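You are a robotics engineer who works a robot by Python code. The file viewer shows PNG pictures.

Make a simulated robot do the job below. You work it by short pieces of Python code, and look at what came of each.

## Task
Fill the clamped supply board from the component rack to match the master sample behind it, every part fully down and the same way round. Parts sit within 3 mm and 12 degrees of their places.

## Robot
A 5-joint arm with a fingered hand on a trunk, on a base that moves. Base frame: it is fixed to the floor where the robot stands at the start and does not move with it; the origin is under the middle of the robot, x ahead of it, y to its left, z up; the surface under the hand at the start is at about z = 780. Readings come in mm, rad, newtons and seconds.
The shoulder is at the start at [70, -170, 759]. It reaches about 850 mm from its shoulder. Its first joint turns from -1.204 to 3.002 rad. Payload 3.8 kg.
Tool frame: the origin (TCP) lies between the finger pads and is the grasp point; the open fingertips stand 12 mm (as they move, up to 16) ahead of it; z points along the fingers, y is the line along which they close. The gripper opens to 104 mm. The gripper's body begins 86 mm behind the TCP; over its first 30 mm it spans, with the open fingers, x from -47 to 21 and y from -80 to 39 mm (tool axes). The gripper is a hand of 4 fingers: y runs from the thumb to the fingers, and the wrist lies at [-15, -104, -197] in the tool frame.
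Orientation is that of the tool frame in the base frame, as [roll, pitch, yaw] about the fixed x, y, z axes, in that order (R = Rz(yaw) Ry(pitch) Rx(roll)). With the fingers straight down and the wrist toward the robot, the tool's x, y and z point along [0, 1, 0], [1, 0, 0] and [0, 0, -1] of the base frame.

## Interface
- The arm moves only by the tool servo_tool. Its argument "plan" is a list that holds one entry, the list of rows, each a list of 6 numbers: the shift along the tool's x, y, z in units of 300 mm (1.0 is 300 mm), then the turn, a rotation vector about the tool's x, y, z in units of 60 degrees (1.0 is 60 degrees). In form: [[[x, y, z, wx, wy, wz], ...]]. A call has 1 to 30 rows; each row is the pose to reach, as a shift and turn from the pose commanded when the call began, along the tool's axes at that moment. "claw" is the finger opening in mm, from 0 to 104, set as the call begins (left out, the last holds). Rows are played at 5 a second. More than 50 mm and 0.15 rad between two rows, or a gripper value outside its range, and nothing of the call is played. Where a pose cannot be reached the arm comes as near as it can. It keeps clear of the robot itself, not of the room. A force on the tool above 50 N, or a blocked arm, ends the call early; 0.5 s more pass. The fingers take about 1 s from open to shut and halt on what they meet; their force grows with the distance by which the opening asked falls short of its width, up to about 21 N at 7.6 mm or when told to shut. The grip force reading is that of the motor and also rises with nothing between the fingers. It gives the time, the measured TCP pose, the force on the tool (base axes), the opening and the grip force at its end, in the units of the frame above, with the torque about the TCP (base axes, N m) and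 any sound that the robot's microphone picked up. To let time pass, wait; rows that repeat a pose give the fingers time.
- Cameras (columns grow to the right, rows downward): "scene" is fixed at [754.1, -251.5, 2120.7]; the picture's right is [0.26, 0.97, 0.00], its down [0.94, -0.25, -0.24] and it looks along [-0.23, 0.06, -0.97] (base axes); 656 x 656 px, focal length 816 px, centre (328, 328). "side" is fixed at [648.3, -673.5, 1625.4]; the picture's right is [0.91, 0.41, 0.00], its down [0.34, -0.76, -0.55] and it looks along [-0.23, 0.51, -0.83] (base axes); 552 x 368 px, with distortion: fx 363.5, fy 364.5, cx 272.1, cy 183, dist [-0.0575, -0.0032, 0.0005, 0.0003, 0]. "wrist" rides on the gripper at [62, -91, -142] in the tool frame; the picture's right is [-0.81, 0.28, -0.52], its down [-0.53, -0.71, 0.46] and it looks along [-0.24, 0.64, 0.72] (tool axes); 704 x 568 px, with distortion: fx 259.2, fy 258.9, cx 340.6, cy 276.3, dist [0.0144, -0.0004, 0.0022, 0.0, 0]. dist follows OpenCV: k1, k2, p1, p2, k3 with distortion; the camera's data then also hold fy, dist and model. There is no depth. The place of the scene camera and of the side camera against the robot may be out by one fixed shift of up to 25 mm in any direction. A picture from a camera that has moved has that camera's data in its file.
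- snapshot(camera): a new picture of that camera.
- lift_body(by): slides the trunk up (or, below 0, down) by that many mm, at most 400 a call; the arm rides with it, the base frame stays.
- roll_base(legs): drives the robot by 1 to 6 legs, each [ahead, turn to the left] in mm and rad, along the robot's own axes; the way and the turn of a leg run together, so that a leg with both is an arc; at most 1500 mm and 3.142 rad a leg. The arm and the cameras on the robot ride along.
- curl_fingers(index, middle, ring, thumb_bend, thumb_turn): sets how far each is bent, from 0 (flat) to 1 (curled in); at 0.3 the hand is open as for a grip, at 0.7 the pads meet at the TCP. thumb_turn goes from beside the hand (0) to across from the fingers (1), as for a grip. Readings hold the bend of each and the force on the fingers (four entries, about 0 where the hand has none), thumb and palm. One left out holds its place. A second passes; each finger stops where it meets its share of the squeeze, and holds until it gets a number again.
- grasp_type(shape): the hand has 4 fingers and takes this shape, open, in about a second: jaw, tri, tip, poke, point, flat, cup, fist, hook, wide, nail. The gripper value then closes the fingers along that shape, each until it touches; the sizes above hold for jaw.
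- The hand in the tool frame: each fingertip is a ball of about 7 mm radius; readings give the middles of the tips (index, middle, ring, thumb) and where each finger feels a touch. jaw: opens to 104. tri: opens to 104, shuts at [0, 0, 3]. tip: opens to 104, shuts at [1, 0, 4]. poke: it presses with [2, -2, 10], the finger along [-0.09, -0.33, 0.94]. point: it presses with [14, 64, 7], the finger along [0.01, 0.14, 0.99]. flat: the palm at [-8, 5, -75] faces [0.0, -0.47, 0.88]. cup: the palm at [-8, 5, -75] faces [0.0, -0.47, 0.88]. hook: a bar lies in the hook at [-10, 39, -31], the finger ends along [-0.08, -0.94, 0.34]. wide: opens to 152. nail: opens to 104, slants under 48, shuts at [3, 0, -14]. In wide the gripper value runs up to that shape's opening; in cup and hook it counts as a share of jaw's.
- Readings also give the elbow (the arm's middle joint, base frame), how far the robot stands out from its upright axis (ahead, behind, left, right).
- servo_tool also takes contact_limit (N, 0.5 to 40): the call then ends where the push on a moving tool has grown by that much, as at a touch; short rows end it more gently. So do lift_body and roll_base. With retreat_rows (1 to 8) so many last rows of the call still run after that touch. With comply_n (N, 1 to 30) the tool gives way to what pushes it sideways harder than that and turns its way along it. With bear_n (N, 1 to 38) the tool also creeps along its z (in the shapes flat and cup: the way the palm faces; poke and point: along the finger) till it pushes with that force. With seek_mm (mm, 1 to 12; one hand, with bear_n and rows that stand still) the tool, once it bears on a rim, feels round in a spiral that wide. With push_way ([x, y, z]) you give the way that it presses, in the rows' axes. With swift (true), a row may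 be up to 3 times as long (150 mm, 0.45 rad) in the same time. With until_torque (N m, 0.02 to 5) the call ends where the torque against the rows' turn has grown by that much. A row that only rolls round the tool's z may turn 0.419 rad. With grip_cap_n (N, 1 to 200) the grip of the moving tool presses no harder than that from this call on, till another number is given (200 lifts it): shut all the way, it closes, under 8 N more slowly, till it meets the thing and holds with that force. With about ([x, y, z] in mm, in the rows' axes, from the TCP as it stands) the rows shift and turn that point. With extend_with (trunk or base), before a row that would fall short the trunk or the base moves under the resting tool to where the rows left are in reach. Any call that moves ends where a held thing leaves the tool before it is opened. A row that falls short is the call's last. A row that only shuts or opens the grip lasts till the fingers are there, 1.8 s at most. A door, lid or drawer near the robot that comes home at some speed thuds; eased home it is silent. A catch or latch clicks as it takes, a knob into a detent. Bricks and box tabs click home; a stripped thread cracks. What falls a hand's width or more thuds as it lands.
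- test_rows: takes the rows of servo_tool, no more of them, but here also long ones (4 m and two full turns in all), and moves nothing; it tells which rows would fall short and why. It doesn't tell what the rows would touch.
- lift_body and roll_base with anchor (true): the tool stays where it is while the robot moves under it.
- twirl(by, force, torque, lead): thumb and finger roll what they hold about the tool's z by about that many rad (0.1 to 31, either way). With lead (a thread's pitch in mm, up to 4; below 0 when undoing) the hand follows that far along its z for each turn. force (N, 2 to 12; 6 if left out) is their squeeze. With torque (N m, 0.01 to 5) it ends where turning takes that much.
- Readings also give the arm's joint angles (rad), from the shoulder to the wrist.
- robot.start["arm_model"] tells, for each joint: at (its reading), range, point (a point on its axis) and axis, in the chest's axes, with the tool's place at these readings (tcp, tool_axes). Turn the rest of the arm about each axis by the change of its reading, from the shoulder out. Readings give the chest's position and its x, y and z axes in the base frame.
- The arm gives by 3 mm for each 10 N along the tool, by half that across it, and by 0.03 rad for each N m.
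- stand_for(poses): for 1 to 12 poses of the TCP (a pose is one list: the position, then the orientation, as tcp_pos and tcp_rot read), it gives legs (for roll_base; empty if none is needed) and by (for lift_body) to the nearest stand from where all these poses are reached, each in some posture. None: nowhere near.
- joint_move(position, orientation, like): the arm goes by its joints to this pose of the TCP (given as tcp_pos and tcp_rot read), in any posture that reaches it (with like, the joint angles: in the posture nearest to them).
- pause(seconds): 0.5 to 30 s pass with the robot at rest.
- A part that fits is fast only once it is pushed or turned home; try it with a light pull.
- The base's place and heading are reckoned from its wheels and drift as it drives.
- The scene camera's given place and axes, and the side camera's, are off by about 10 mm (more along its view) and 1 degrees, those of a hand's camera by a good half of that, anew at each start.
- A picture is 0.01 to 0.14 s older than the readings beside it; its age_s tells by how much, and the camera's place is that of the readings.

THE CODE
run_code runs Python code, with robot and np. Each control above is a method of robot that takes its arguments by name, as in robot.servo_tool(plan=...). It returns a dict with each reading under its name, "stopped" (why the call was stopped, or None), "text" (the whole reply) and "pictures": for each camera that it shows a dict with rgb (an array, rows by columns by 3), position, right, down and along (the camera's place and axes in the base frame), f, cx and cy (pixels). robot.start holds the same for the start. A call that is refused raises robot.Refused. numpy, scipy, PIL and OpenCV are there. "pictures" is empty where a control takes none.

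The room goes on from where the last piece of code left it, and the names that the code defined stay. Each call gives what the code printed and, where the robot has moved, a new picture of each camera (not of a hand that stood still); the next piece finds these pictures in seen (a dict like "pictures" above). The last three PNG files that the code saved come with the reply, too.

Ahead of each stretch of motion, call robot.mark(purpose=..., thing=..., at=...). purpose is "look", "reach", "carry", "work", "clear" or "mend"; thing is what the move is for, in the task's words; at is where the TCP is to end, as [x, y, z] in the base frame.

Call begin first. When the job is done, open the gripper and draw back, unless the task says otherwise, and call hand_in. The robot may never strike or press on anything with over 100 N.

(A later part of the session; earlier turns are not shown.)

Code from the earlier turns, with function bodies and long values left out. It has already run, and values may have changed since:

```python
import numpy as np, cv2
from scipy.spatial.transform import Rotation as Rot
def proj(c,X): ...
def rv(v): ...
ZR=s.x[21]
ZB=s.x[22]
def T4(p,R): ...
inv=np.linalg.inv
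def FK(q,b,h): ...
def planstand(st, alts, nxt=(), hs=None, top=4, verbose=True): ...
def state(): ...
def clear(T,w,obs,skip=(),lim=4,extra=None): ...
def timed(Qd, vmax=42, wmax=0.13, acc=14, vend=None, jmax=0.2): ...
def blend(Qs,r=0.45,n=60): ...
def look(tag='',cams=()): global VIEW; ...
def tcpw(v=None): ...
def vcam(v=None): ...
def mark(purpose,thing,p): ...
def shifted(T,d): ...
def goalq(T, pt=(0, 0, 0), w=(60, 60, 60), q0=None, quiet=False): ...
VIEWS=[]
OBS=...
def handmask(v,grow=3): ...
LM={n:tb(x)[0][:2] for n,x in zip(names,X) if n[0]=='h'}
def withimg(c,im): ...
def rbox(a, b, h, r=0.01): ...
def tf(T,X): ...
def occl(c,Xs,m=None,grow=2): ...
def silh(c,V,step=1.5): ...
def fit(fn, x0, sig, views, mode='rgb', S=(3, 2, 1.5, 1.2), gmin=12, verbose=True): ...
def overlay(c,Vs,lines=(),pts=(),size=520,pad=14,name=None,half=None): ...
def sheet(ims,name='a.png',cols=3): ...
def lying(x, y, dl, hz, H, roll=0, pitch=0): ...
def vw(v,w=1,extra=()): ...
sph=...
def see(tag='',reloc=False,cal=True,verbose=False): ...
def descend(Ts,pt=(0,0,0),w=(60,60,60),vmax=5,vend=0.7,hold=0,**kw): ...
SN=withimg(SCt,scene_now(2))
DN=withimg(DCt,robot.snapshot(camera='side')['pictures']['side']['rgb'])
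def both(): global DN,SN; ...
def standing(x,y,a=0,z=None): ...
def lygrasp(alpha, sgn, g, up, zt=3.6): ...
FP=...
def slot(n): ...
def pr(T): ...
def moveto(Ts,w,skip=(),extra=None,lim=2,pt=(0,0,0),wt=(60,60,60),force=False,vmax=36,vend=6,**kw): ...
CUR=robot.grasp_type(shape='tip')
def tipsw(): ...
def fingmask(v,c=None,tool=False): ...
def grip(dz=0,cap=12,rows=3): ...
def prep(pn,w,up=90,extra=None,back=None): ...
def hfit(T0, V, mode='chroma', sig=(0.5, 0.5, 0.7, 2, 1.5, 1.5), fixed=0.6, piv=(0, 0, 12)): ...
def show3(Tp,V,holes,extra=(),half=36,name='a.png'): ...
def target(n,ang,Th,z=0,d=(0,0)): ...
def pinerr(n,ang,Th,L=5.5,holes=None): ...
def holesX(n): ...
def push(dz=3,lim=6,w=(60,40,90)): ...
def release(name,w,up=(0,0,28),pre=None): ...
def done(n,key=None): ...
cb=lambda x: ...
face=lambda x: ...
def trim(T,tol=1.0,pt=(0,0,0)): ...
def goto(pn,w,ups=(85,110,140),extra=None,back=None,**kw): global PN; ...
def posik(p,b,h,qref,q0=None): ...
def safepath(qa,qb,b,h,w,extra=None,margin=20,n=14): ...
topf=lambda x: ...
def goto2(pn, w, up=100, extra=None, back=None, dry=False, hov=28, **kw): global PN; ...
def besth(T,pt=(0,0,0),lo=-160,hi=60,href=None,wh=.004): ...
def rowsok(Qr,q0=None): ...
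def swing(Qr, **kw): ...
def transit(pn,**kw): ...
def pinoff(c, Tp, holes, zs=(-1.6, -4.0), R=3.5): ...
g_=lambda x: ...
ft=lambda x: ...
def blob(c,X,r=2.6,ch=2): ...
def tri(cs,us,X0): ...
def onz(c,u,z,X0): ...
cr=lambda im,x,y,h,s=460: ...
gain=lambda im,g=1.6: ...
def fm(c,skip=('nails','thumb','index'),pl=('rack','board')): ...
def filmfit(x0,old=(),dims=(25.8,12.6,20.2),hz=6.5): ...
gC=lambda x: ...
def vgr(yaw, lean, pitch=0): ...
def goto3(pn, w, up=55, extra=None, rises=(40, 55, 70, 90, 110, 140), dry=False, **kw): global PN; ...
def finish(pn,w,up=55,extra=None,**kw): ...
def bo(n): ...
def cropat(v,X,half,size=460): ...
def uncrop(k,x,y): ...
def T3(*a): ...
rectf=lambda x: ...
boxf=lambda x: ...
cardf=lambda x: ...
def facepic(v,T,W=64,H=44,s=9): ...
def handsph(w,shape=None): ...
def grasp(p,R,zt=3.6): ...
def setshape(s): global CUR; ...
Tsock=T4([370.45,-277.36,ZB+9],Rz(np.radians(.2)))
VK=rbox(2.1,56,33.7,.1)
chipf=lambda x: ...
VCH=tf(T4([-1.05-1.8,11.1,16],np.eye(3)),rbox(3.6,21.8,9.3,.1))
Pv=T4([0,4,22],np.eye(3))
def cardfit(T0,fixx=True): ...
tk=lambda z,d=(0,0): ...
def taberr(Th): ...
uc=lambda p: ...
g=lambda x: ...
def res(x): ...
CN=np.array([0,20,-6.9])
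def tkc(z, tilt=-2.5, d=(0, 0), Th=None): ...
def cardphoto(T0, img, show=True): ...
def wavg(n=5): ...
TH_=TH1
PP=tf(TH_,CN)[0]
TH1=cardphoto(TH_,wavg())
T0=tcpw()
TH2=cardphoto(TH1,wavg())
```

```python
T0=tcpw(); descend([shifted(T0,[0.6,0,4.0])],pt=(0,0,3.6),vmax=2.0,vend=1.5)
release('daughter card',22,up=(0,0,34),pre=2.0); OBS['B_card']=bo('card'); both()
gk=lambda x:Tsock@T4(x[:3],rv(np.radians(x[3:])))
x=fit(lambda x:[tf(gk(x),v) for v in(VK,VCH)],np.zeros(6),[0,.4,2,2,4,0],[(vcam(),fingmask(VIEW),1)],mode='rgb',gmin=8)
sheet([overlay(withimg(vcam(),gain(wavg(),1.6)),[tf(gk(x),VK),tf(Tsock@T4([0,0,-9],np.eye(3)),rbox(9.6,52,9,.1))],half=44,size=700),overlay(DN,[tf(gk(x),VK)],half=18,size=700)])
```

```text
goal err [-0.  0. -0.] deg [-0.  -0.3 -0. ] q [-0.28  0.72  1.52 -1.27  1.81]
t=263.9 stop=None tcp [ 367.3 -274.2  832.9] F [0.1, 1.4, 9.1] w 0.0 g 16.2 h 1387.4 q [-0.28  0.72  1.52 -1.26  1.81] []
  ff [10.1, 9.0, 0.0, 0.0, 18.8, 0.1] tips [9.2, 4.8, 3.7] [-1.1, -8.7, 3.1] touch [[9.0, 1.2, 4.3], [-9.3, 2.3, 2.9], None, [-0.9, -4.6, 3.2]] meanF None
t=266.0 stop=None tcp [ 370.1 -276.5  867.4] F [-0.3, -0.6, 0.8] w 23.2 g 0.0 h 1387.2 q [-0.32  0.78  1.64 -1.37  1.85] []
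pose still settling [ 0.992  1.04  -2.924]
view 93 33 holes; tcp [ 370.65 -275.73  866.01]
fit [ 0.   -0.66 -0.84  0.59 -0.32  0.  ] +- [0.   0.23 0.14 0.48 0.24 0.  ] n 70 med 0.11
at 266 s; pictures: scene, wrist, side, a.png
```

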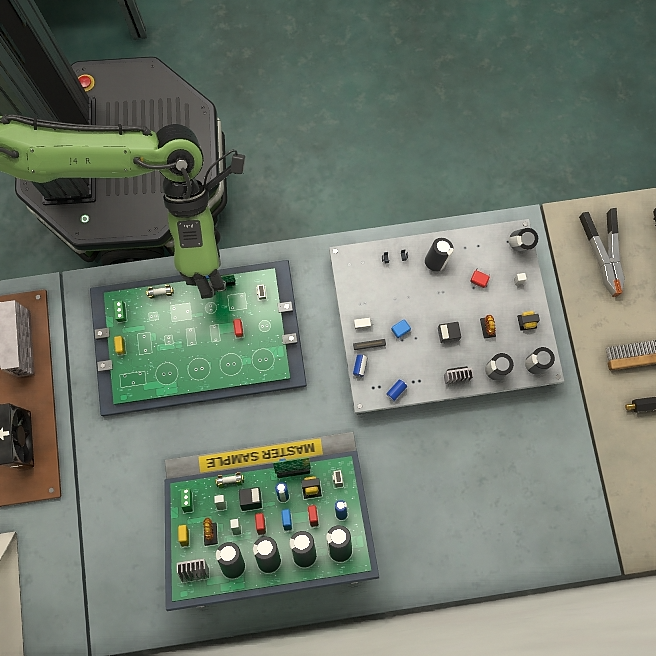

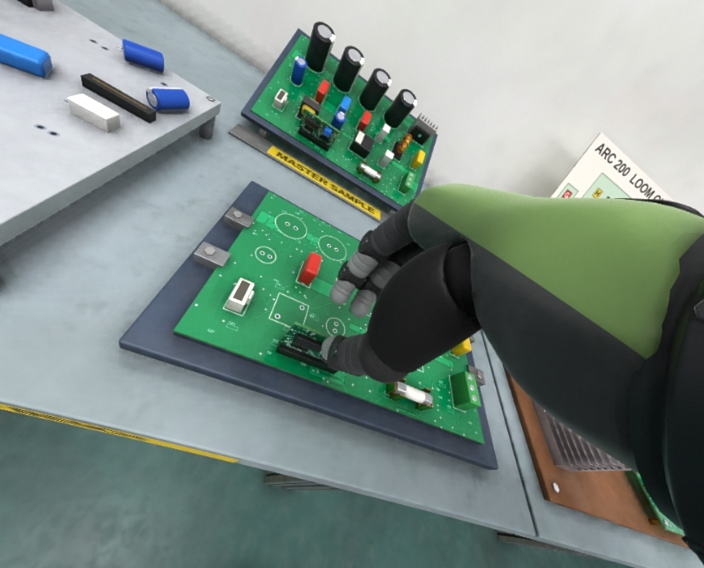

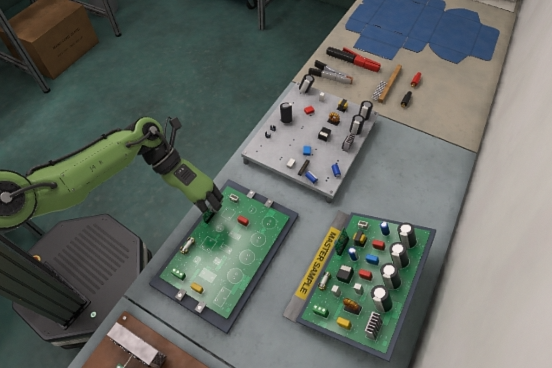

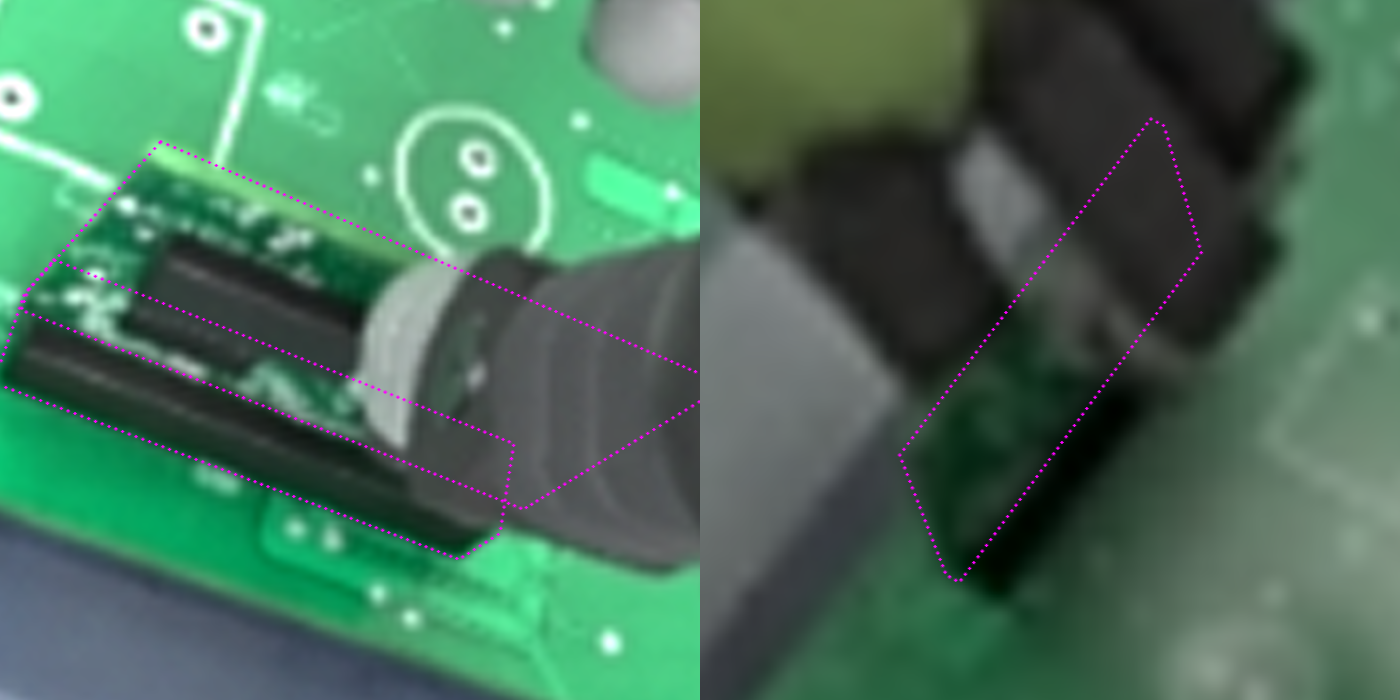

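```python
def best_views(X,n=6,idx=None,R=25):
    o=[]
    for v in (VIEWS if idx is None else [VIEWS[i] for i in idx]):
        if len(v.get('obs',{}))<2: continue
        c=vcam(v); d=(np.array(X)-c['position']); u=proj(c,X)[0]; r=259*R/np.linalg.norm(d)
        if d@c['along']<30 or not(r*.6<u[0]<704-r*.6 and r*.6<u[1]<568-r*.6): continue
        m=handmask(v); 
        if m[max(0,int(u[1]-r/2)):int(u[1]+r/2),max(0,int(u[0]-r/2)):int(u[0]+r/2)].any(): continue
        o.append((np.linalg.norm(d),v['i'],d/np.linalg.norm(d)))
    out=[]
    for d,i,dr in sorted(o,key=lambda t:t[0]):
        if all(dr@e>0.985 for e in []) and all(dr@e[2]<0.985 for e in out): out.append((d,i,dr))
    return [i for d,i,dr in out[:n]]
def crops(X,idx,R=30,name='b.png',Vs=(),g=1.0,cols=3,size=460,lines=()):
    ims=[]
    for i in idx:
        c=vcam(VIEWS[i]); c=withimg(c,gain(c['rgb'],g)); u=proj(c,[X,np.array(X)+R*c['right'],np.array(X)+R*c['down']]); hf=int(np.abs(u[1:]-u[0]).max())
        s_=size/(2*hf); M=np.array([[s_,0,size/2-u[0,0]*s_],[0,s_,size/2-u[0,1]*s_]]); im=cv2.warpAffine(c['rgb'],M,(size,size),flags=cv2.INTER_CUBIC); f=lambda q:((q*s_+M[:,2])*16).round().astype(np.int32)
        for V in Vs:
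            e=silh(c,V,step=7/s_); t=e[:,2:3]
            for q in f(proj(c,V[e[:,0].astype(int)]*(1-t)+V[e[:,1].astype(int)]*t)): cv2.circle(im,tuple(int(z) for z in q),16,(255,0,255),-1,cv2.LINE_AA,4)
        for L in lines: cv2.polylines(im,[f(proj(c,L))],False,(255,0,255),1,cv2.LINE_AA,4)
        cv2.putText(im,str(i),(6,20),0,.6,(255,255,0),2); ims.append(im)
    sheet(ims,name,cols)
Xch=[513,148,ZR+16]; iv=best_views(Xch); print(iv); crops(Xch,iv,R=30)
```

```text
[61, 62, 83, 9, 46, 0]
at 266 s; pictures: b.png
```

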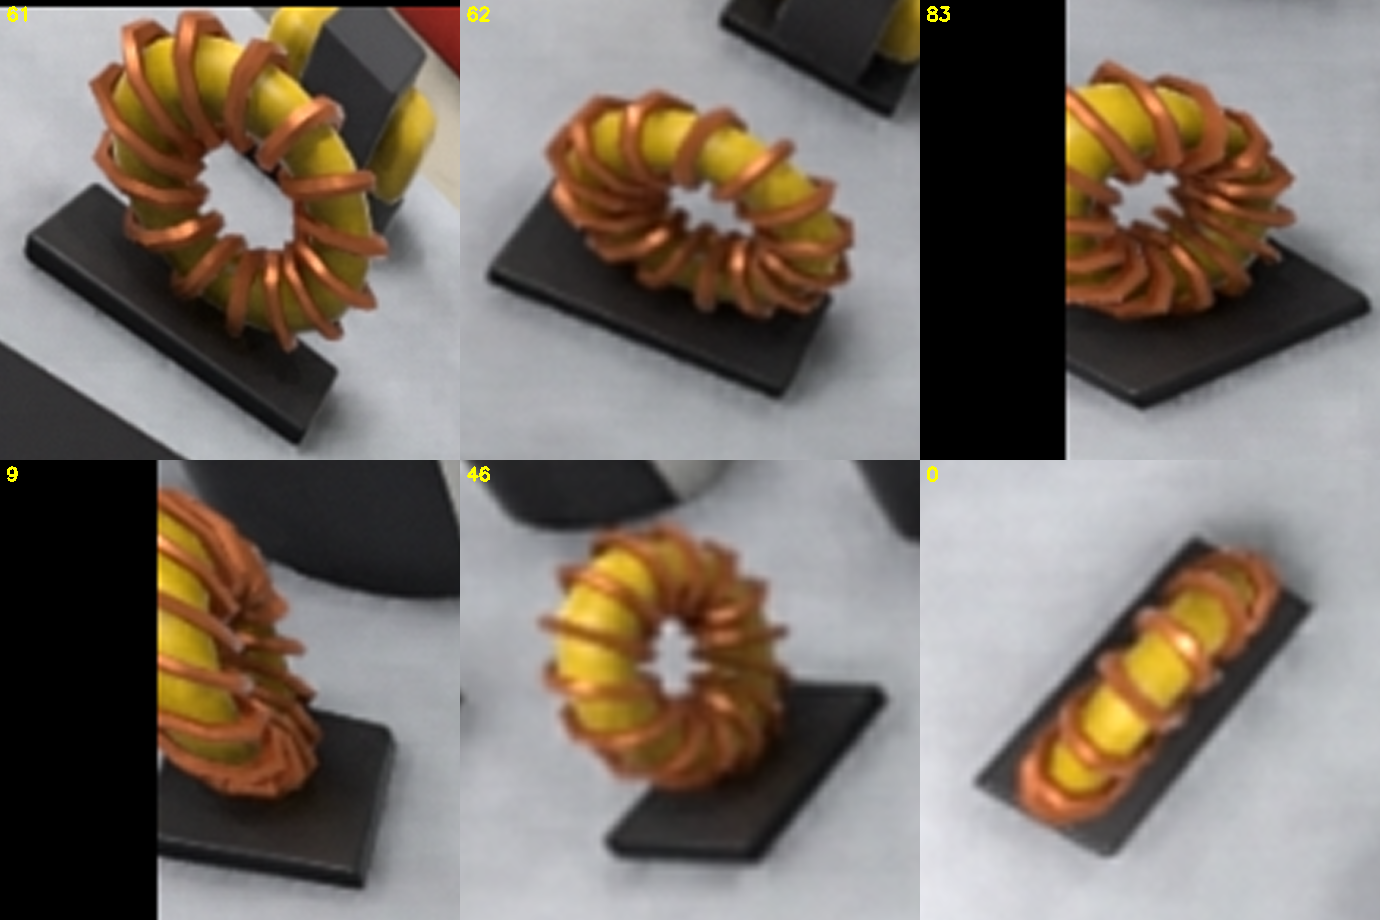

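```python
def torus(R,r,zc,n=48,m=16): a,b=np.meshgrid(np.linspace(0,2*np.pi,n,endpoint=False),np.linspace(0,2*np.pi,m,endpoint=False)); a=a.ravel(); b=b.ravel(); return np.c_[(R+r*np.cos(b))*np.cos(a),r*np.sin(b),zc+(R+r*np.cos(b))*np.sin(a)]
vs_=[vw(VIEWS[i]) for i in(61,62,83,46,0,44,43,55)]
pf=lambda x:[tf(standing(x[0],x[1],x[2]),rbox(x[3],x[4],x[5],.3))]
xp=fit(pf,[513.5,148,0,34,20,2.5],[2,2,3,2,2,1],vs_,mode='rgb')
tfn=lambda x:[tf(standing(*xp[:3]),torus(x[0],x[1],x[2]))]
xo=fit(tfn,[12,5,20],[2,2,3],vs_,mode='chroma',S=(5,3,2))
crops(Xch,(61,62,46),Vs=pf(xp)+tfn(xo)); print([(n,LM[n].round(1)) for n in LM if n[0]=='h'])
```

```text
fit [513.87 148.49   0.44  33.44  19.03   3.81] +- [0.03 0.03 0.12 0.06 0.06 0.04] n 711 med 0.28
fit [12.82  3.11 19.35] +- [0.09 0.08 0.03] n 601 med 0.35
[('h1', array([584.6, -51.4])), ('h10', array([444.2,  79.3])), ('h11', array([444.2,  86.8])), ('h12', array([444.4,   6.8])), ('h13', array([444.3,  29.3])), ('h2', array([584.6, -41.2])), ('h3', array([584.5,  13.5])), ('h4', array([584.4,  23.6])), ('h5', array([514.1,   7.2])), ('h6', array([514.3,  29.6])), ('h7', array([373.8, 136.6])), ('h8', array([373.9, 159. ])), ('h9', array([444.1, 138. ])), ('h14', array([374.6, -58.4])), ('h17', array([373.7, 208.1])), ('h18', array([374.1,  76.8])), ('h19', array([445. , 158.4]))]
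at 266 s; pictures: b.png
```

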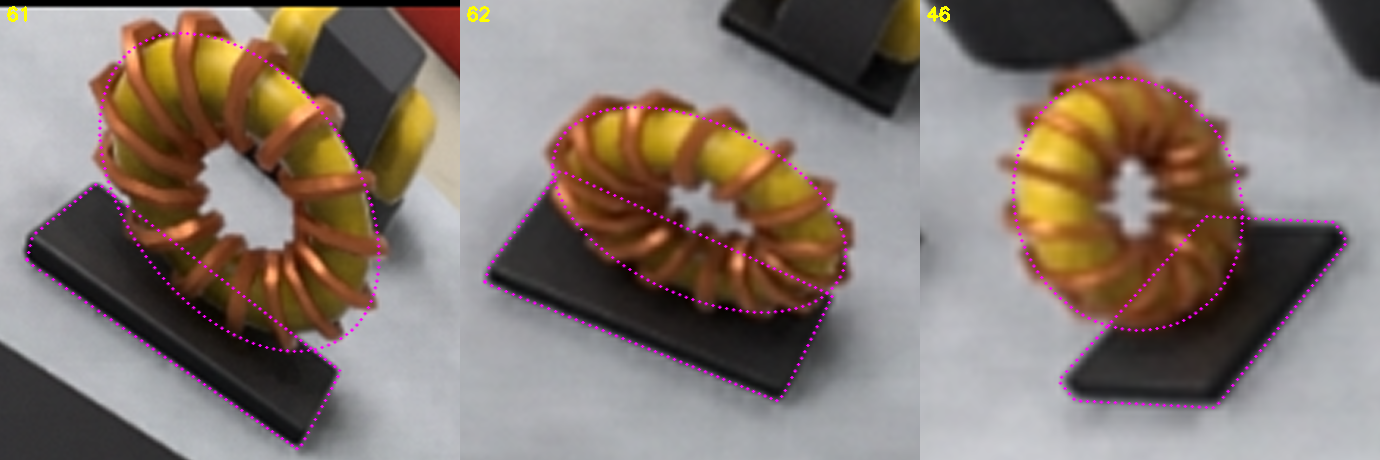

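```python
SHAPE='tip'; Tc=standing(514.0,148.2,0.3); VP=rbox(33.6,19.3,3.3,.3); VO=torus(12.6,4,20)
def options(Tr,Tp,Gs,w,skip,nxt=(),lim=12):
    out=[]
    for lab,G in Gs:
        c1=fm(clear(Tr@G,w,OBS,skip=skip,lim=lim)); c2=fm(clear(Tp@G,w,OBS,lim=lim))
        if min([9]+[c[0] for c in c1+c2])<1.5: print(lab,'blocked',c1[:2],c2[:2]); continue
        pl=planstand(state(),[pr(Tr@G)],[[pr(Tp@G)]]+list(nxt),top=1,verbose=False)
        if pl: p=pl[0]; print(lab,'c=%.2f'%p['c'],'leg %.0f,%.0f'%(p['leg'][0],np.degrees(p['leg'][1])),'h %.0f'%p['st'][3],p['st'][4:].round(2),c1[:3],c2[:3]); out.append((p['c'],lab,G,p))
    return sorted(out,key=lambda t:t[0])
Tw_=lying(478.5,-53.2,89.1,6,25.2); Gw=lygrasp(35,-1,17,3.2)
op=options(Tc,standing(*slot('choke'),0,ZB),[((l,p),grasp([0,0,20],vgr(0,l,p))) for l in(-30,-15,0,15) for p in(0,)],44,('choke',),[[pr(Tw_@Gw)]])
```

```text
(-30, 0) c=5.46 leg 294,-14 h 1387 [ 0.36  0.48  0.87 -0.57  1.4 ] [(5.9, 'index', 'capB')] []
(-15, 0) c=5.43 leg 317,-10 h 1387 [ 0.33  0.56  0.92 -0.84  1.33] [(3.9, 'index', 'capB')] []
(0, 0) c=5.50 leg 376,-8 h 1387 [ 0.23  0.63  1.04 -1.1   1.26] [(3.8, 'index', 'capB')] []
(15, 0) c=6.80 leg 470,-8 h 1387 [ 0.05  0.69  1.23 -1.34  1.21] [(5.6, 'index', 'capB')] []
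at 266 s; pictures: none, as the robot has not moved
```

```python
op=options(Tc,standing(*slot('choke'),0,ZB),[((l,p),grasp([0,0,20],vgr(0,l,p))) for l in(-15,0) for p in(8,15)],44,('choke',),[[pr(Tw_@Gw)]],lim=16)
```

```text
(-15, 8) c=6.21 leg 268,2 h 1347 [ 0.22  0.77  0.9  -0.81  1.54] [(9.5, 'index', 'capB')] [(15.6, 'thumb', 'B_term')]
(-15, 15) c=6.69 leg 254,4 h 1267 [ 0.09  0.91  1.19 -1.02  1.65] [(13.7, 'index', 'capB')] [(13.4, 'thumb', 'B_term')]
(0, 8) c=6.12 leg 388,-0 h 1387 [-0.01  0.78  1.08 -1.02  1.52] [(9.5, 'index', 'capB')] []
(0, 15) c=7.33 leg 291,2 h 1227 [ 0.18  0.91  1.3  -1.38  1.4 ] [(13.7, 'index', 'capB')] []
at 266 s; pictures: none, as the robot has not moved
```

```python
_,lab,Gc_,pn=op[0]; print(lab); TGr=Tc@Gc_
SHAPE='tri'; print(clear(tcpw(),104,OBS,lim=10)); SHAPE='tip'
mark('reach','choke',TGr[:3,3]); assert prep(pn,44,up=75,back=[0,0,10]) or True
def auto(pn,w,ups=(55,75,95,115),extra=None,back=(0,0,0),**kw):
    for up in ups:
        if prep(pn,w,up=up,extra=extra,back=list(back)): return goto(pn,w,ups=(up,),extra=extra,back=list(back),**kw)
    return goto3(pn,w,extra=extra,**kw)
setshape('tip'); SHAPE=None
auto(pn,44,claw=44); print(CUR['fingertips']); crops(Xch,(VIEW['i'],),Vs=[tf(Tc,VP),tf(Tc,VO)],R=40)
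```

```text
(0, 8)
[]
rows 7 dh 0 arm path ({}, (189, 'B_card')) min sv 0.36 drive ({}, (155, 'capD'), -162) end [513. 148. 925.] []
t=266.9 stop=None tcp [ 369.9 -276.4  867.2] F [0.5, -0.1, -0.3] w 93.9 g 0.0 h 1387.2 q [-0.32  0.78  1.64 -1.37  1.85] []
[[1.7, 55.8, 2.3], [-9.4, -3.3, -44.3], [-25.4, -7.5, -56.3], [0.1, -58.6, 2.1]]
rows 7 dh 0 arm path ({}, (180, 'B_card')) min sv 0.35 drive ({}, (139, 'capD'), -162) end [513. 148. 905.] []
rows 7 dh 0 arm path ({}, (180, 'B_card')) min sv 0.35 drive ({}, (139, 'capD'), -162) end [513. 148. 905.] []
t=269.2 stop=None tcp [ 484.4 -241.7  903.6] F [0.0, 0.2, 0.0] w 43.1 g 0.0 h 1387.2 q [-0.11  0.87  1.32 -1.2   1.6 ] []
t=272.1 stop=None tcp [518.3 142.6 904.3] F [0.0, 0.4, 0.2] w 43.1 g 0.1 h 1386.8 q [-0.11  0.87  1.32 -1.2   1.6 ] []
base [-159.9 -159. ] 85.28
relocate score 8.9/16 shift [ 0.25 -4.75] deg 0.0
view 94 13 holes; tcp [518.56 146.55 904.07]
stand [-160. -154.] 85.2 planned [-162. -159.] 85.8
residual [0.  0.1 0. ]
[[-0.6, 28.5, 4.0], [-8.9, -3.8, -46.8], [-24.8, -7.7, -54.8], [-0.5, -30.2, 3.4]]
at 272 s; pictures: scene, wrist, side, b.png
```

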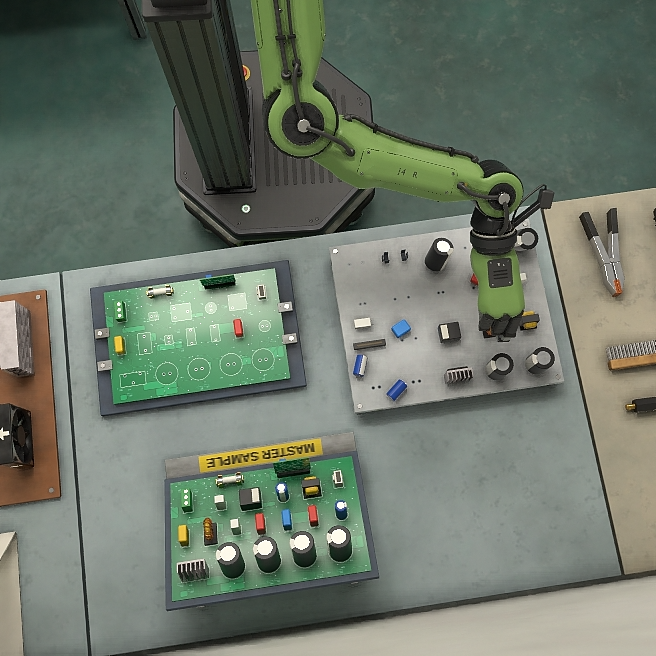

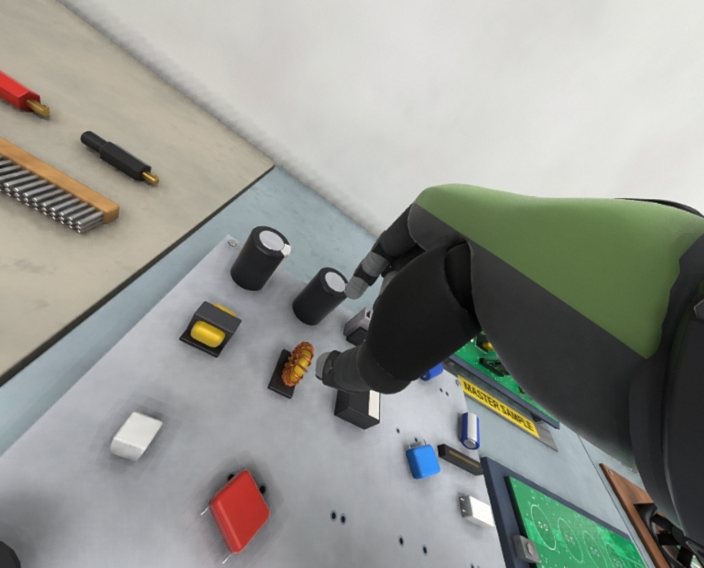

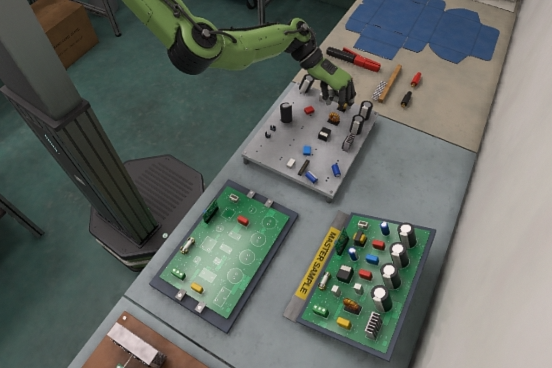

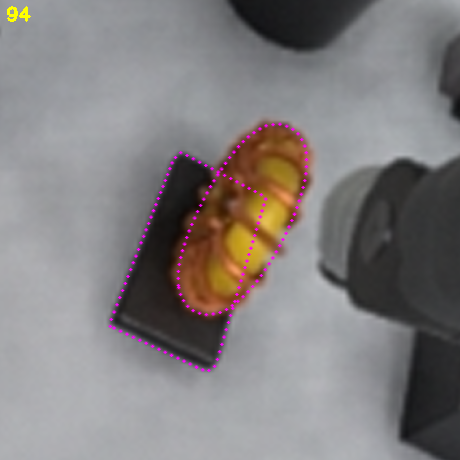

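```python
src='''
def pick(TGr,Tr,G,w,skip,via=(28,),cap=12,dz=0.0,tol=2.0):
    Ts=[shifted(TGr,[0,0,z]) for z in via]+[TGr]; st=state(); qs=[st[4:]]
    for T in Ts: qs.append(goalq(T,pt=(0,0,3.6),q0=qs[-1],quiet=True))
    D=tcpw()@inv(FK(st[4:],st[:3],st[3])); bad={}
    for q in timed(blend(qs),vmax=5):
        for d,hn,n in fm(clear(D@FK(q,st[:3],st[3]),w,OBS,skip,4)): bad[(hn,n)]=min(bad.get((hn,n),9),d)
    print('near',bad); assert min([9]+list(bad.values()))>1
    descend(Ts,pt=(0,0,3.6),vmax=5,vend=1.2,contact_limit=4)
    see('pregrasp'); E=inv(Tr)@tcpw(); print('grasp off',(E[:3,3]-G[:3,3]).round(2),np.degrees(Rot.from_matrix(E[:3,:3]@G[:3,:3].T).as_rotvec()).round(1)); assert np.abs(E[:3,3]-G[:3,3]).max()<tol
    grip(dz,cap=cap); see('gripped'); tipsw()
'''
exec(src); open('lib7.py','a').write(src)
pick(TGr,Tc,Gc_,44,('choke',),via=(30,))
TH_=inv(tcpw())@Tc; TH1=hfit(TH_,VP,mode='rgb',fixed=0,piv=(0,0,0),sig=(.5,.5,.3,1,1,2)); crops(Xch,(VIEW['i']-1,VIEW['i']),Vs=[tf(Tc,VP),tf(Tc,VO)],R=32,size=600)
```

```text
near {}
goal err [ 0. -0.  0.] deg [0.  0.1 0. ] q [-0.03  0.78  1.12 -1.03  1.53]
t=275.1 stop=None tcp [512.5 148.1 851.1] F [-0.6, 0.0, 0.1] w 43.1 g 0.0 h 1386.9 q [-0.02  0.78  1.12 -1.04  1.52] []
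  ff [0.0, 0.0, 0.0, 0.0, 0.0, 0.0] tips [-0.6, 28.5, 4.0] [-0.5, -30.2, 3.4] touch None meanF None
view 95 11 holes; tcp [513.54 148.49 851.14]
grasp off [0.04 0.29 1.05] [-0.   0.1 -0.1]
t=277.0 stop=None tcp [513.3 147.9 851.2] F [-0.8, -0.3, 0.5] w 26.8 g 11.8 h 1386.9 q [-0.02  0.78  1.12 -1.04  1.52] []
  ff [11.4, 0.0, 0.1, 0.0, 11.3, 0.0] tips [0.4, 20.0, 3.9] [0.4, -21.2, 2.8] touch [[0.6, 16.9, 4.3], None, None, [-0.2, -16.4, 2.0]] meanF [-0.04, 0.26, -0.02]
view 96 11 holes; tcp [513.58 148.39 851.22]
tips [[533.9, 148.9, 23.6], [493.0, 148.7, 19.0]]
fit [ 0.65 -0.71  0.03  0.13  2.26 -0.6 ] +- [0.24 0.12 0.3  0.83 0.37 0.27] n 61 med 0.07
at 277 s; pictures: scene, wrist, side, b.png
```

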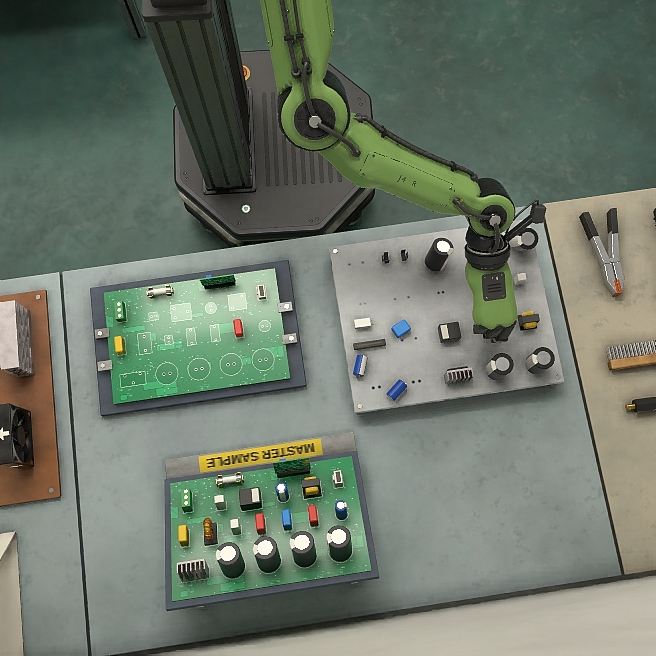

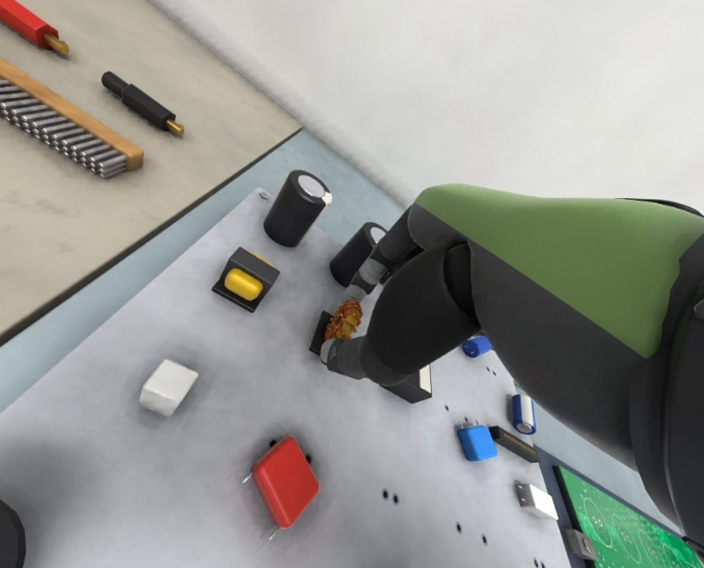

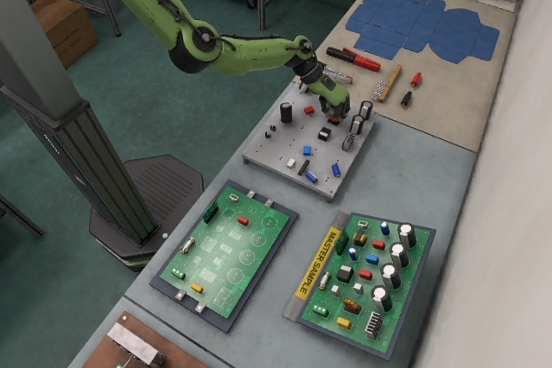

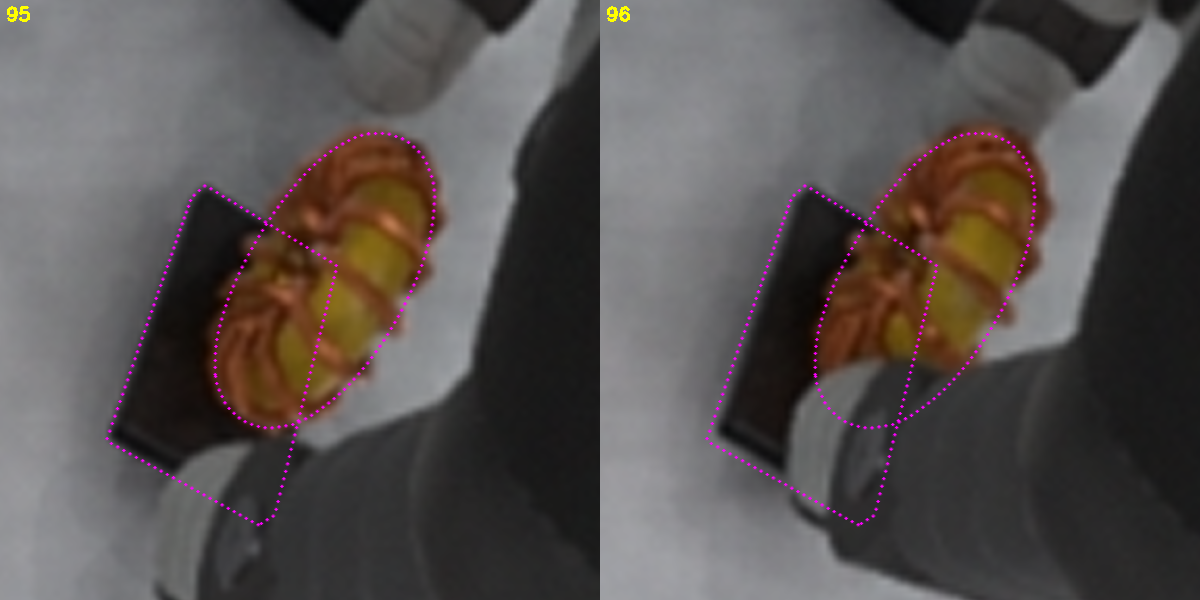

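```python
OBS.pop('choke'); HS_=np.c_[tf(TH_,[[x,0,z] for x in(-8,8) for z in(4,16,27)]),np.full(6,11.)]; SL='choke'
TP=standing(*slot(SL),0,ZB)@inv(TH_); pl=planstand(state(),[pr(TP)],[[pr(Tw_@Gw)]],top=4)
mark('carry','choke',TP[:3,3]); auto(pl[0],27,ups=(75,95,115,135),extra=HS_,back=(0,0,50))
TH1=hfit(TH_,[VP],mode='rgb',piv=(0,0,20),sig=(.5,.5,.6,4,2,2)); show3(tcpw()@TH1,[VP,VO],FP[SL][0],half=40)
```

```text
c=3.82 alt0 leg -385,0.0 base -191,-539,85 h 1387 q [-0.68  0.94  1.42 -0.91  2.05] k 1.5 kz 1.2 e 0.00 detour 0
c=4.31 alt0 leg -126,-35.7 base -207,-270,50 h 1387 q [-0.42  0.87  1.32 -0.53  1.39] k 1.3 kz 0.4 e 0.00 detour 74
c=4.52 alt0 leg -247,-27.6 base -237,-387,58 h 1387 q [-0.28  0.8   1.28 -0.69  1.36] k 1.3 kz 0.9 e 0.00 detour 43
c=4.61 alt0 leg 0,-45.6 base -159,-155,40 h 1387 q [-0.51  0.91  1.32 -0.36  1.34] k 1.6 kz 0.2 e 0.00 detour 92
rows 10 dh 0 arm path ({}, (124, 'capD')) min sv 0.12 drive ({}, (175, 'capD'), -159) end [ 453. -412.  900.] []
rows 10 dh 0 arm path ({}, (124, 'capD')) min sv 0.12 drive ({}, (175, 'capD'), -159) end [ 453. -412.  900.] []
t=279.5 stop=None tcp [484.3 -28.5 898.5] F [0.4, 0.5, -0.4] w 26.7 g 12.3 h 1386.9 q [-1.12  1.34  1.7  -0.99  2.6 ] []
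t=282.6 stop=None tcp [ 453.3 -419.   899.1] F [0.2, 0.0, -0.4] w 26.7 g 11.7 h 1387.1 q [-1.12  1.34  1.7  -0.99  2.6 ] []
base [-190.  -539.8] 84.46
relocate score 20.6/28 shift [2.75 4.75] deg 0.0
view 97 69 holes; tcp [ 451.09 -424.04  899.02]
stand [-194. -543.] 84.3 planned [-191. -539.] 85.2
residual [ 0. -0.  0.]
fit [ 1.23 -2.15 -0.17  4.33  2.46 -0.64] +- [0.23 0.37 0.3  1.19 0.47 0.3 ] n 91 med 0.13
at 283 s; pictures: scene, wrist, side, a.png
```

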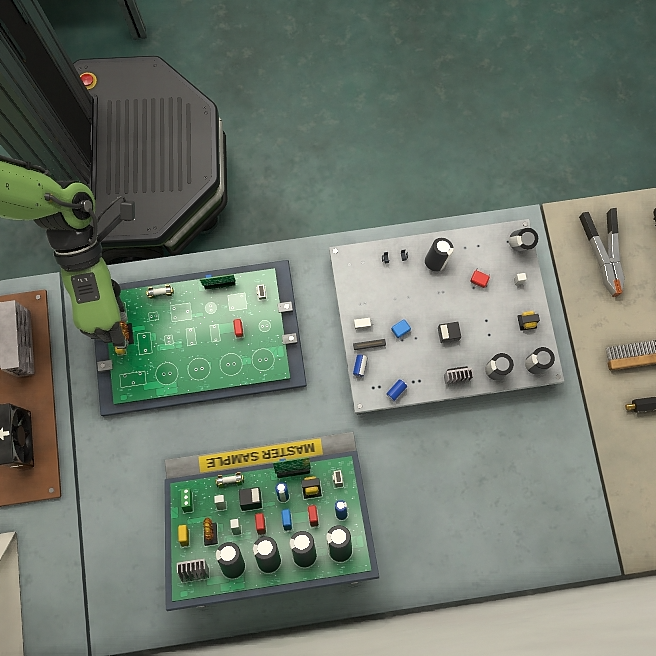

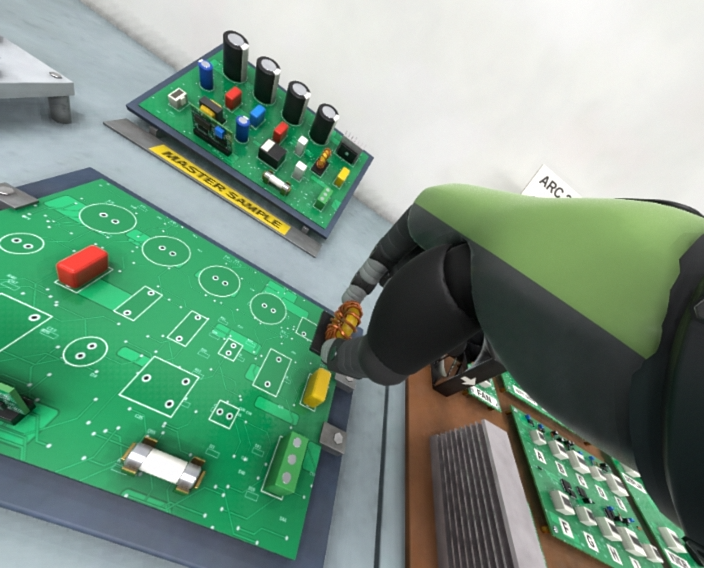

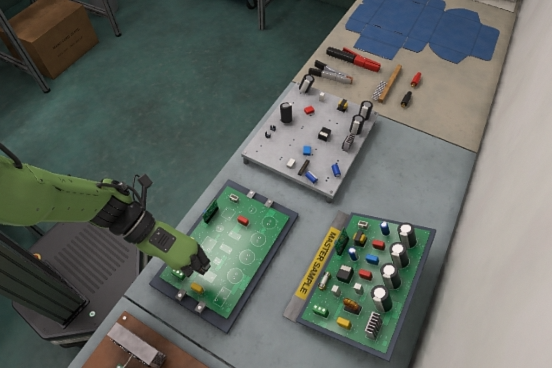

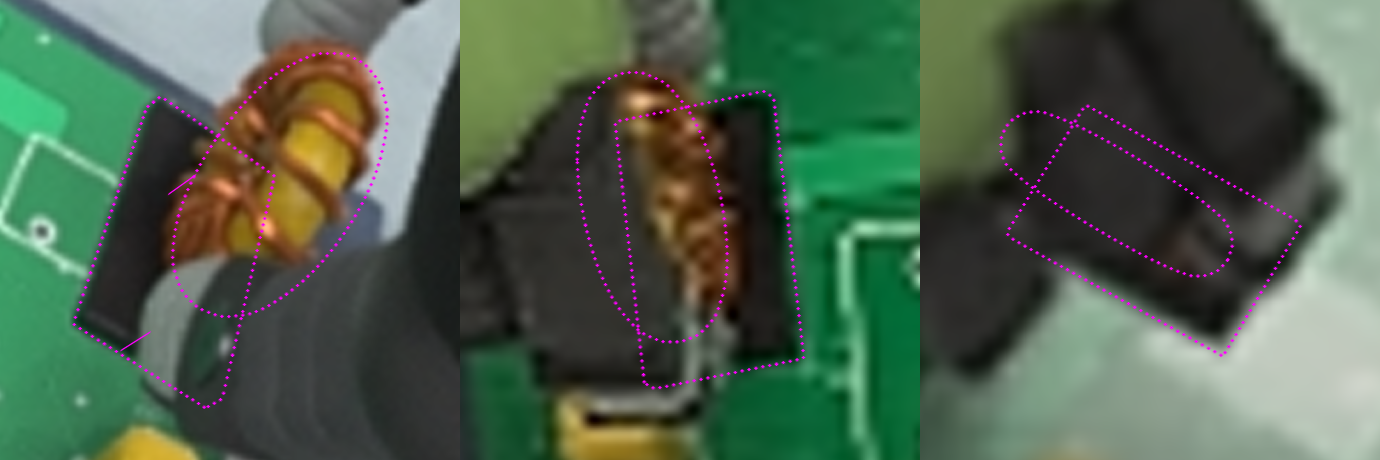

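```python
s_=open('lib4.py').read(); i=s_.index('def fit('); j=s_.find('\ndef ',i+5)
src=s_[i:j].replace("verbose=True):","verbose=True,extra=None):").replace("+[(z-x0[fr])/sig[fr]])","+[(z-x0[fr])/sig[fr]]+([extra(y)] if extra else []))")
src=src.replace("+[(z-x0[fr])/sig[fr]]+","+[np.repeat((z-x0[fr])/sig[fr]/6,36)]+")+'''
def track(vref,Tref,Xs,Tnow,v=None,r=6,S_=5,th=.6):
    # part points Xs: their patches in a view where the part's pose was known, found again in this view
    v=v or VIEW; ca,cb=vcam(vref),vcam(v); out=[]; k=4
    def pt(im,u,R): ax=np.arange(-R*k,R*k+1)/k; U,V=np.meshgrid(u[0]+ax,u[1]+ax); return cv2.remap(im.astype(np.float32),U.astype(np.float32),V.astype(np.float32),cv2.INTER_CUBIC)
    for X in Xs:
        ua=proj(ca,tf(Tref,X))[0]; ub=proj(cb,tf(Tnow,X))[0]; m=cv2.matchTemplate(pt(cb['rgb'],ub,r+S_),pt(ca['rgb'],ua,r),cv2.TM_CCOEFF_NORMED); i,j=np.unravel_index(m.argmax(),m.shape)
        if m[i,j]>th and 0<min(i,j) and max(i,j)<len(m)-1: out.append((X,ub+np.array([j,i])/k-S_,round(float(m[i,j]),2)))
    return out
def fixedviews(Tp,w=.6):
    both(); Tw=tcpw(); tp=VIEW['tips']; hs=handsph(tp[0,1]-tp[3,1]-14); Xs=[tf(Tw,s_[:3]+(s_[3]+1)*sph[::3]) for k in('index','thumb','middle','ring','palm') for s_ in hs[k][::2]]; vs=[]
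    for c in(SN,DN):
        d0=np.linalg.norm(Tp[:3,3]-c['position']); vs.append((c,occl(c,[X for X in Xs if np.linalg.norm(X.mean(0)-c['position'])<d0+2],grow=0),w))
    return vs
def hfit(T0,V,mode='chroma',sig=(.5,.5,.7,2,1.5,1.5),fixed=0.6,piv=(0,0,12),pts=(),ps=.25,hide=(),S=(2.5,1.5,1.2)):
    Pv=T4(piv,np.eye(3)); g=lambda x:T0@Pv@T4(x[:3],rv(np.radians(x[3:])))@inv(Pv); Tw=tcpw(); c=vcam(); vs=[(c,fingmask(VIEW),1)]+(fixedviews(Tw@T0,fixed) if fixed else [])
    if len(hide): vs=[(c_,occl(c_,[tf(Tw@T0,h) for h in hide],m,1),w) for c_,m,w in vs]
    Vs=V if isinstance(V,list) else [V]; ex=None
    if len(pts): X=np.array([p[0] for p in pts]); U=np.array([p[1] for p in pts]); ex=lambda x:np.repeat(((proj(c,tf(Tw@g(x),X))-U)/ps/3).ravel(),9)
    x=fit(lambda x:[tf(Tw@g(x),v) for v in Vs],np.zeros(6),sig,vs,mode=mode,S=S,extra=ex); return g(x)
'''
exec(src); open('lib7.py','a').write('\n'+src)
XR=np.array([[0,0,36.5],[8,0,34.5],[0,4.5,31],[6,4,26]]); VO2=torus(12.3,5.6,20)
def chokefit(T0):
    pts=track(VIEWS[95],Tc,XR,tcpw()@T0,r=5); print([(p[2],(p[1]-proj(vcam(),tf(tcpw()@T0,p[0]))[0]).round(2).tolist()) for p in pts])
    T=hfit(T0,VP,mode='rgb',piv=(0,0,20),sig=(.5,1,.8,4,3,2),pts=pts,ps=.4,hide=[VO2]); show3(tcpw()@T,[VP,VO],FP['choke'][0],half=40); return T
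TH1=chokefit(TH_); TH1=chokefit(TH1); print(inv(TH_)@TH1)
```

```text
[(0.92, [1.25, -1.5]), (0.82, [2.75, 4.0]), (0.72, [1.0, -1.25]), (0.81, [1.25, -1.25])]
fit [ 1.07 -0.76  0.28 -0.17  2.19 -0.75] +- [0.22 0.15 0.26 0.37 0.41 0.3 ] n 354 med 0.04
[(0.93, [-0.5, 0.0]), (0.72, [-0.75, 0.25]), (0.82, [-0.25, -0.25])]
fit [ 0.21  0.08 -0.17 -0.45  0.09  0.04] +- [0.23 0.14 0.26 0.34 0.37 0.3 ] n 336 med 0.01
[[ 0.999  0.012  0.04   0.485]
 [-0.012  1.     0.011 -0.905]
 [-0.04  -0.011  0.999  0.124]
 [ 0.     0.     0.     1.   ]]
at 283 s; pictures: a.png
```

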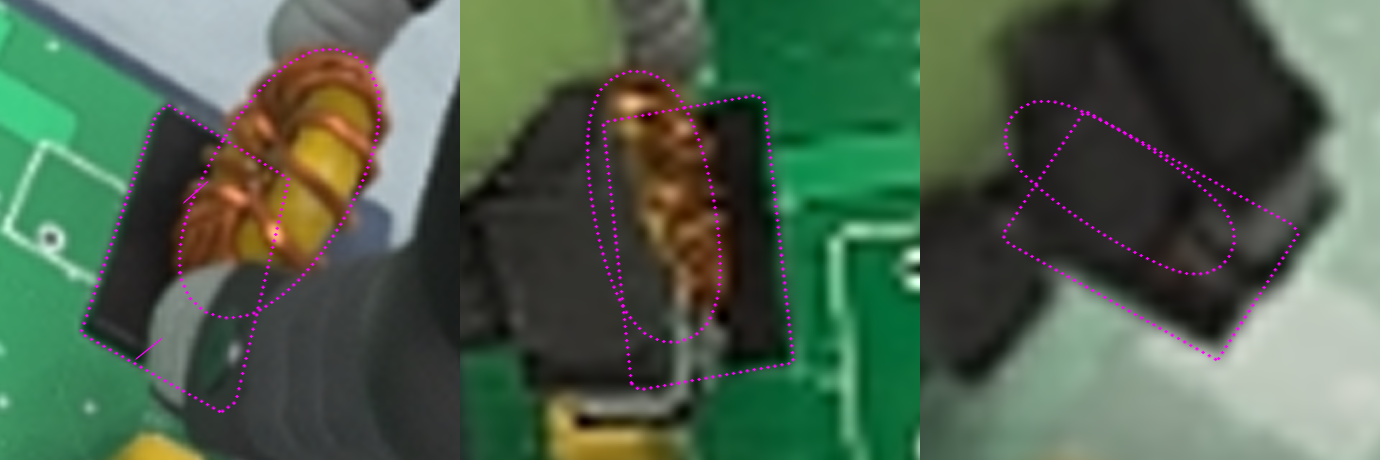

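```python
TH_=TH1; PP=tf(TH_,[0,0,-5])[0]
moveto([target(SL,0,TH_,48),target(SL,0,TH_,26),target(SL,0,TH_,8.5)],27,extra=HS_,pt=PP,vend=3,vmax=26,skip=('board',))
see('choke over'); TH1=chokefit(TH_); pinerr(SL,0,TH1,L=5)
```

```text
ori err [-0.6  1.7 -0.5] near {}
t=284.7 stop=None tcp [ 451.5 -411.   833.2] F [0.1, -0.3, 0.1] w 26.7 g 12.1 h 1386.6 q [-0.67  0.96  1.45 -0.93  2.04] []
pose still settling [1.372 2.413 1.679]
view 98 65 holes; tcp [ 451.73 -410.99  834.32]
[(0.75, [-0.25, -0.25]), (0.63, [-1.25, 0.0]), (0.7, [-0.25, 0.25]), (0.8, [0.25, -0.25])]
fit [ 0.8  -0.23 -0.75 -0.08  0.1   0.73] +- [0.25 0.15 0.31 0.32 0.33 0.35] n 352 med 0.03
pin tips vs holes [[0.55, 0.01, 3.12], [0.56, -0.07, 3.86]] tilt/yaw [-0.3  1.8  0.2]
at 285 s; pictures: scene, wrist, side, a.png
```

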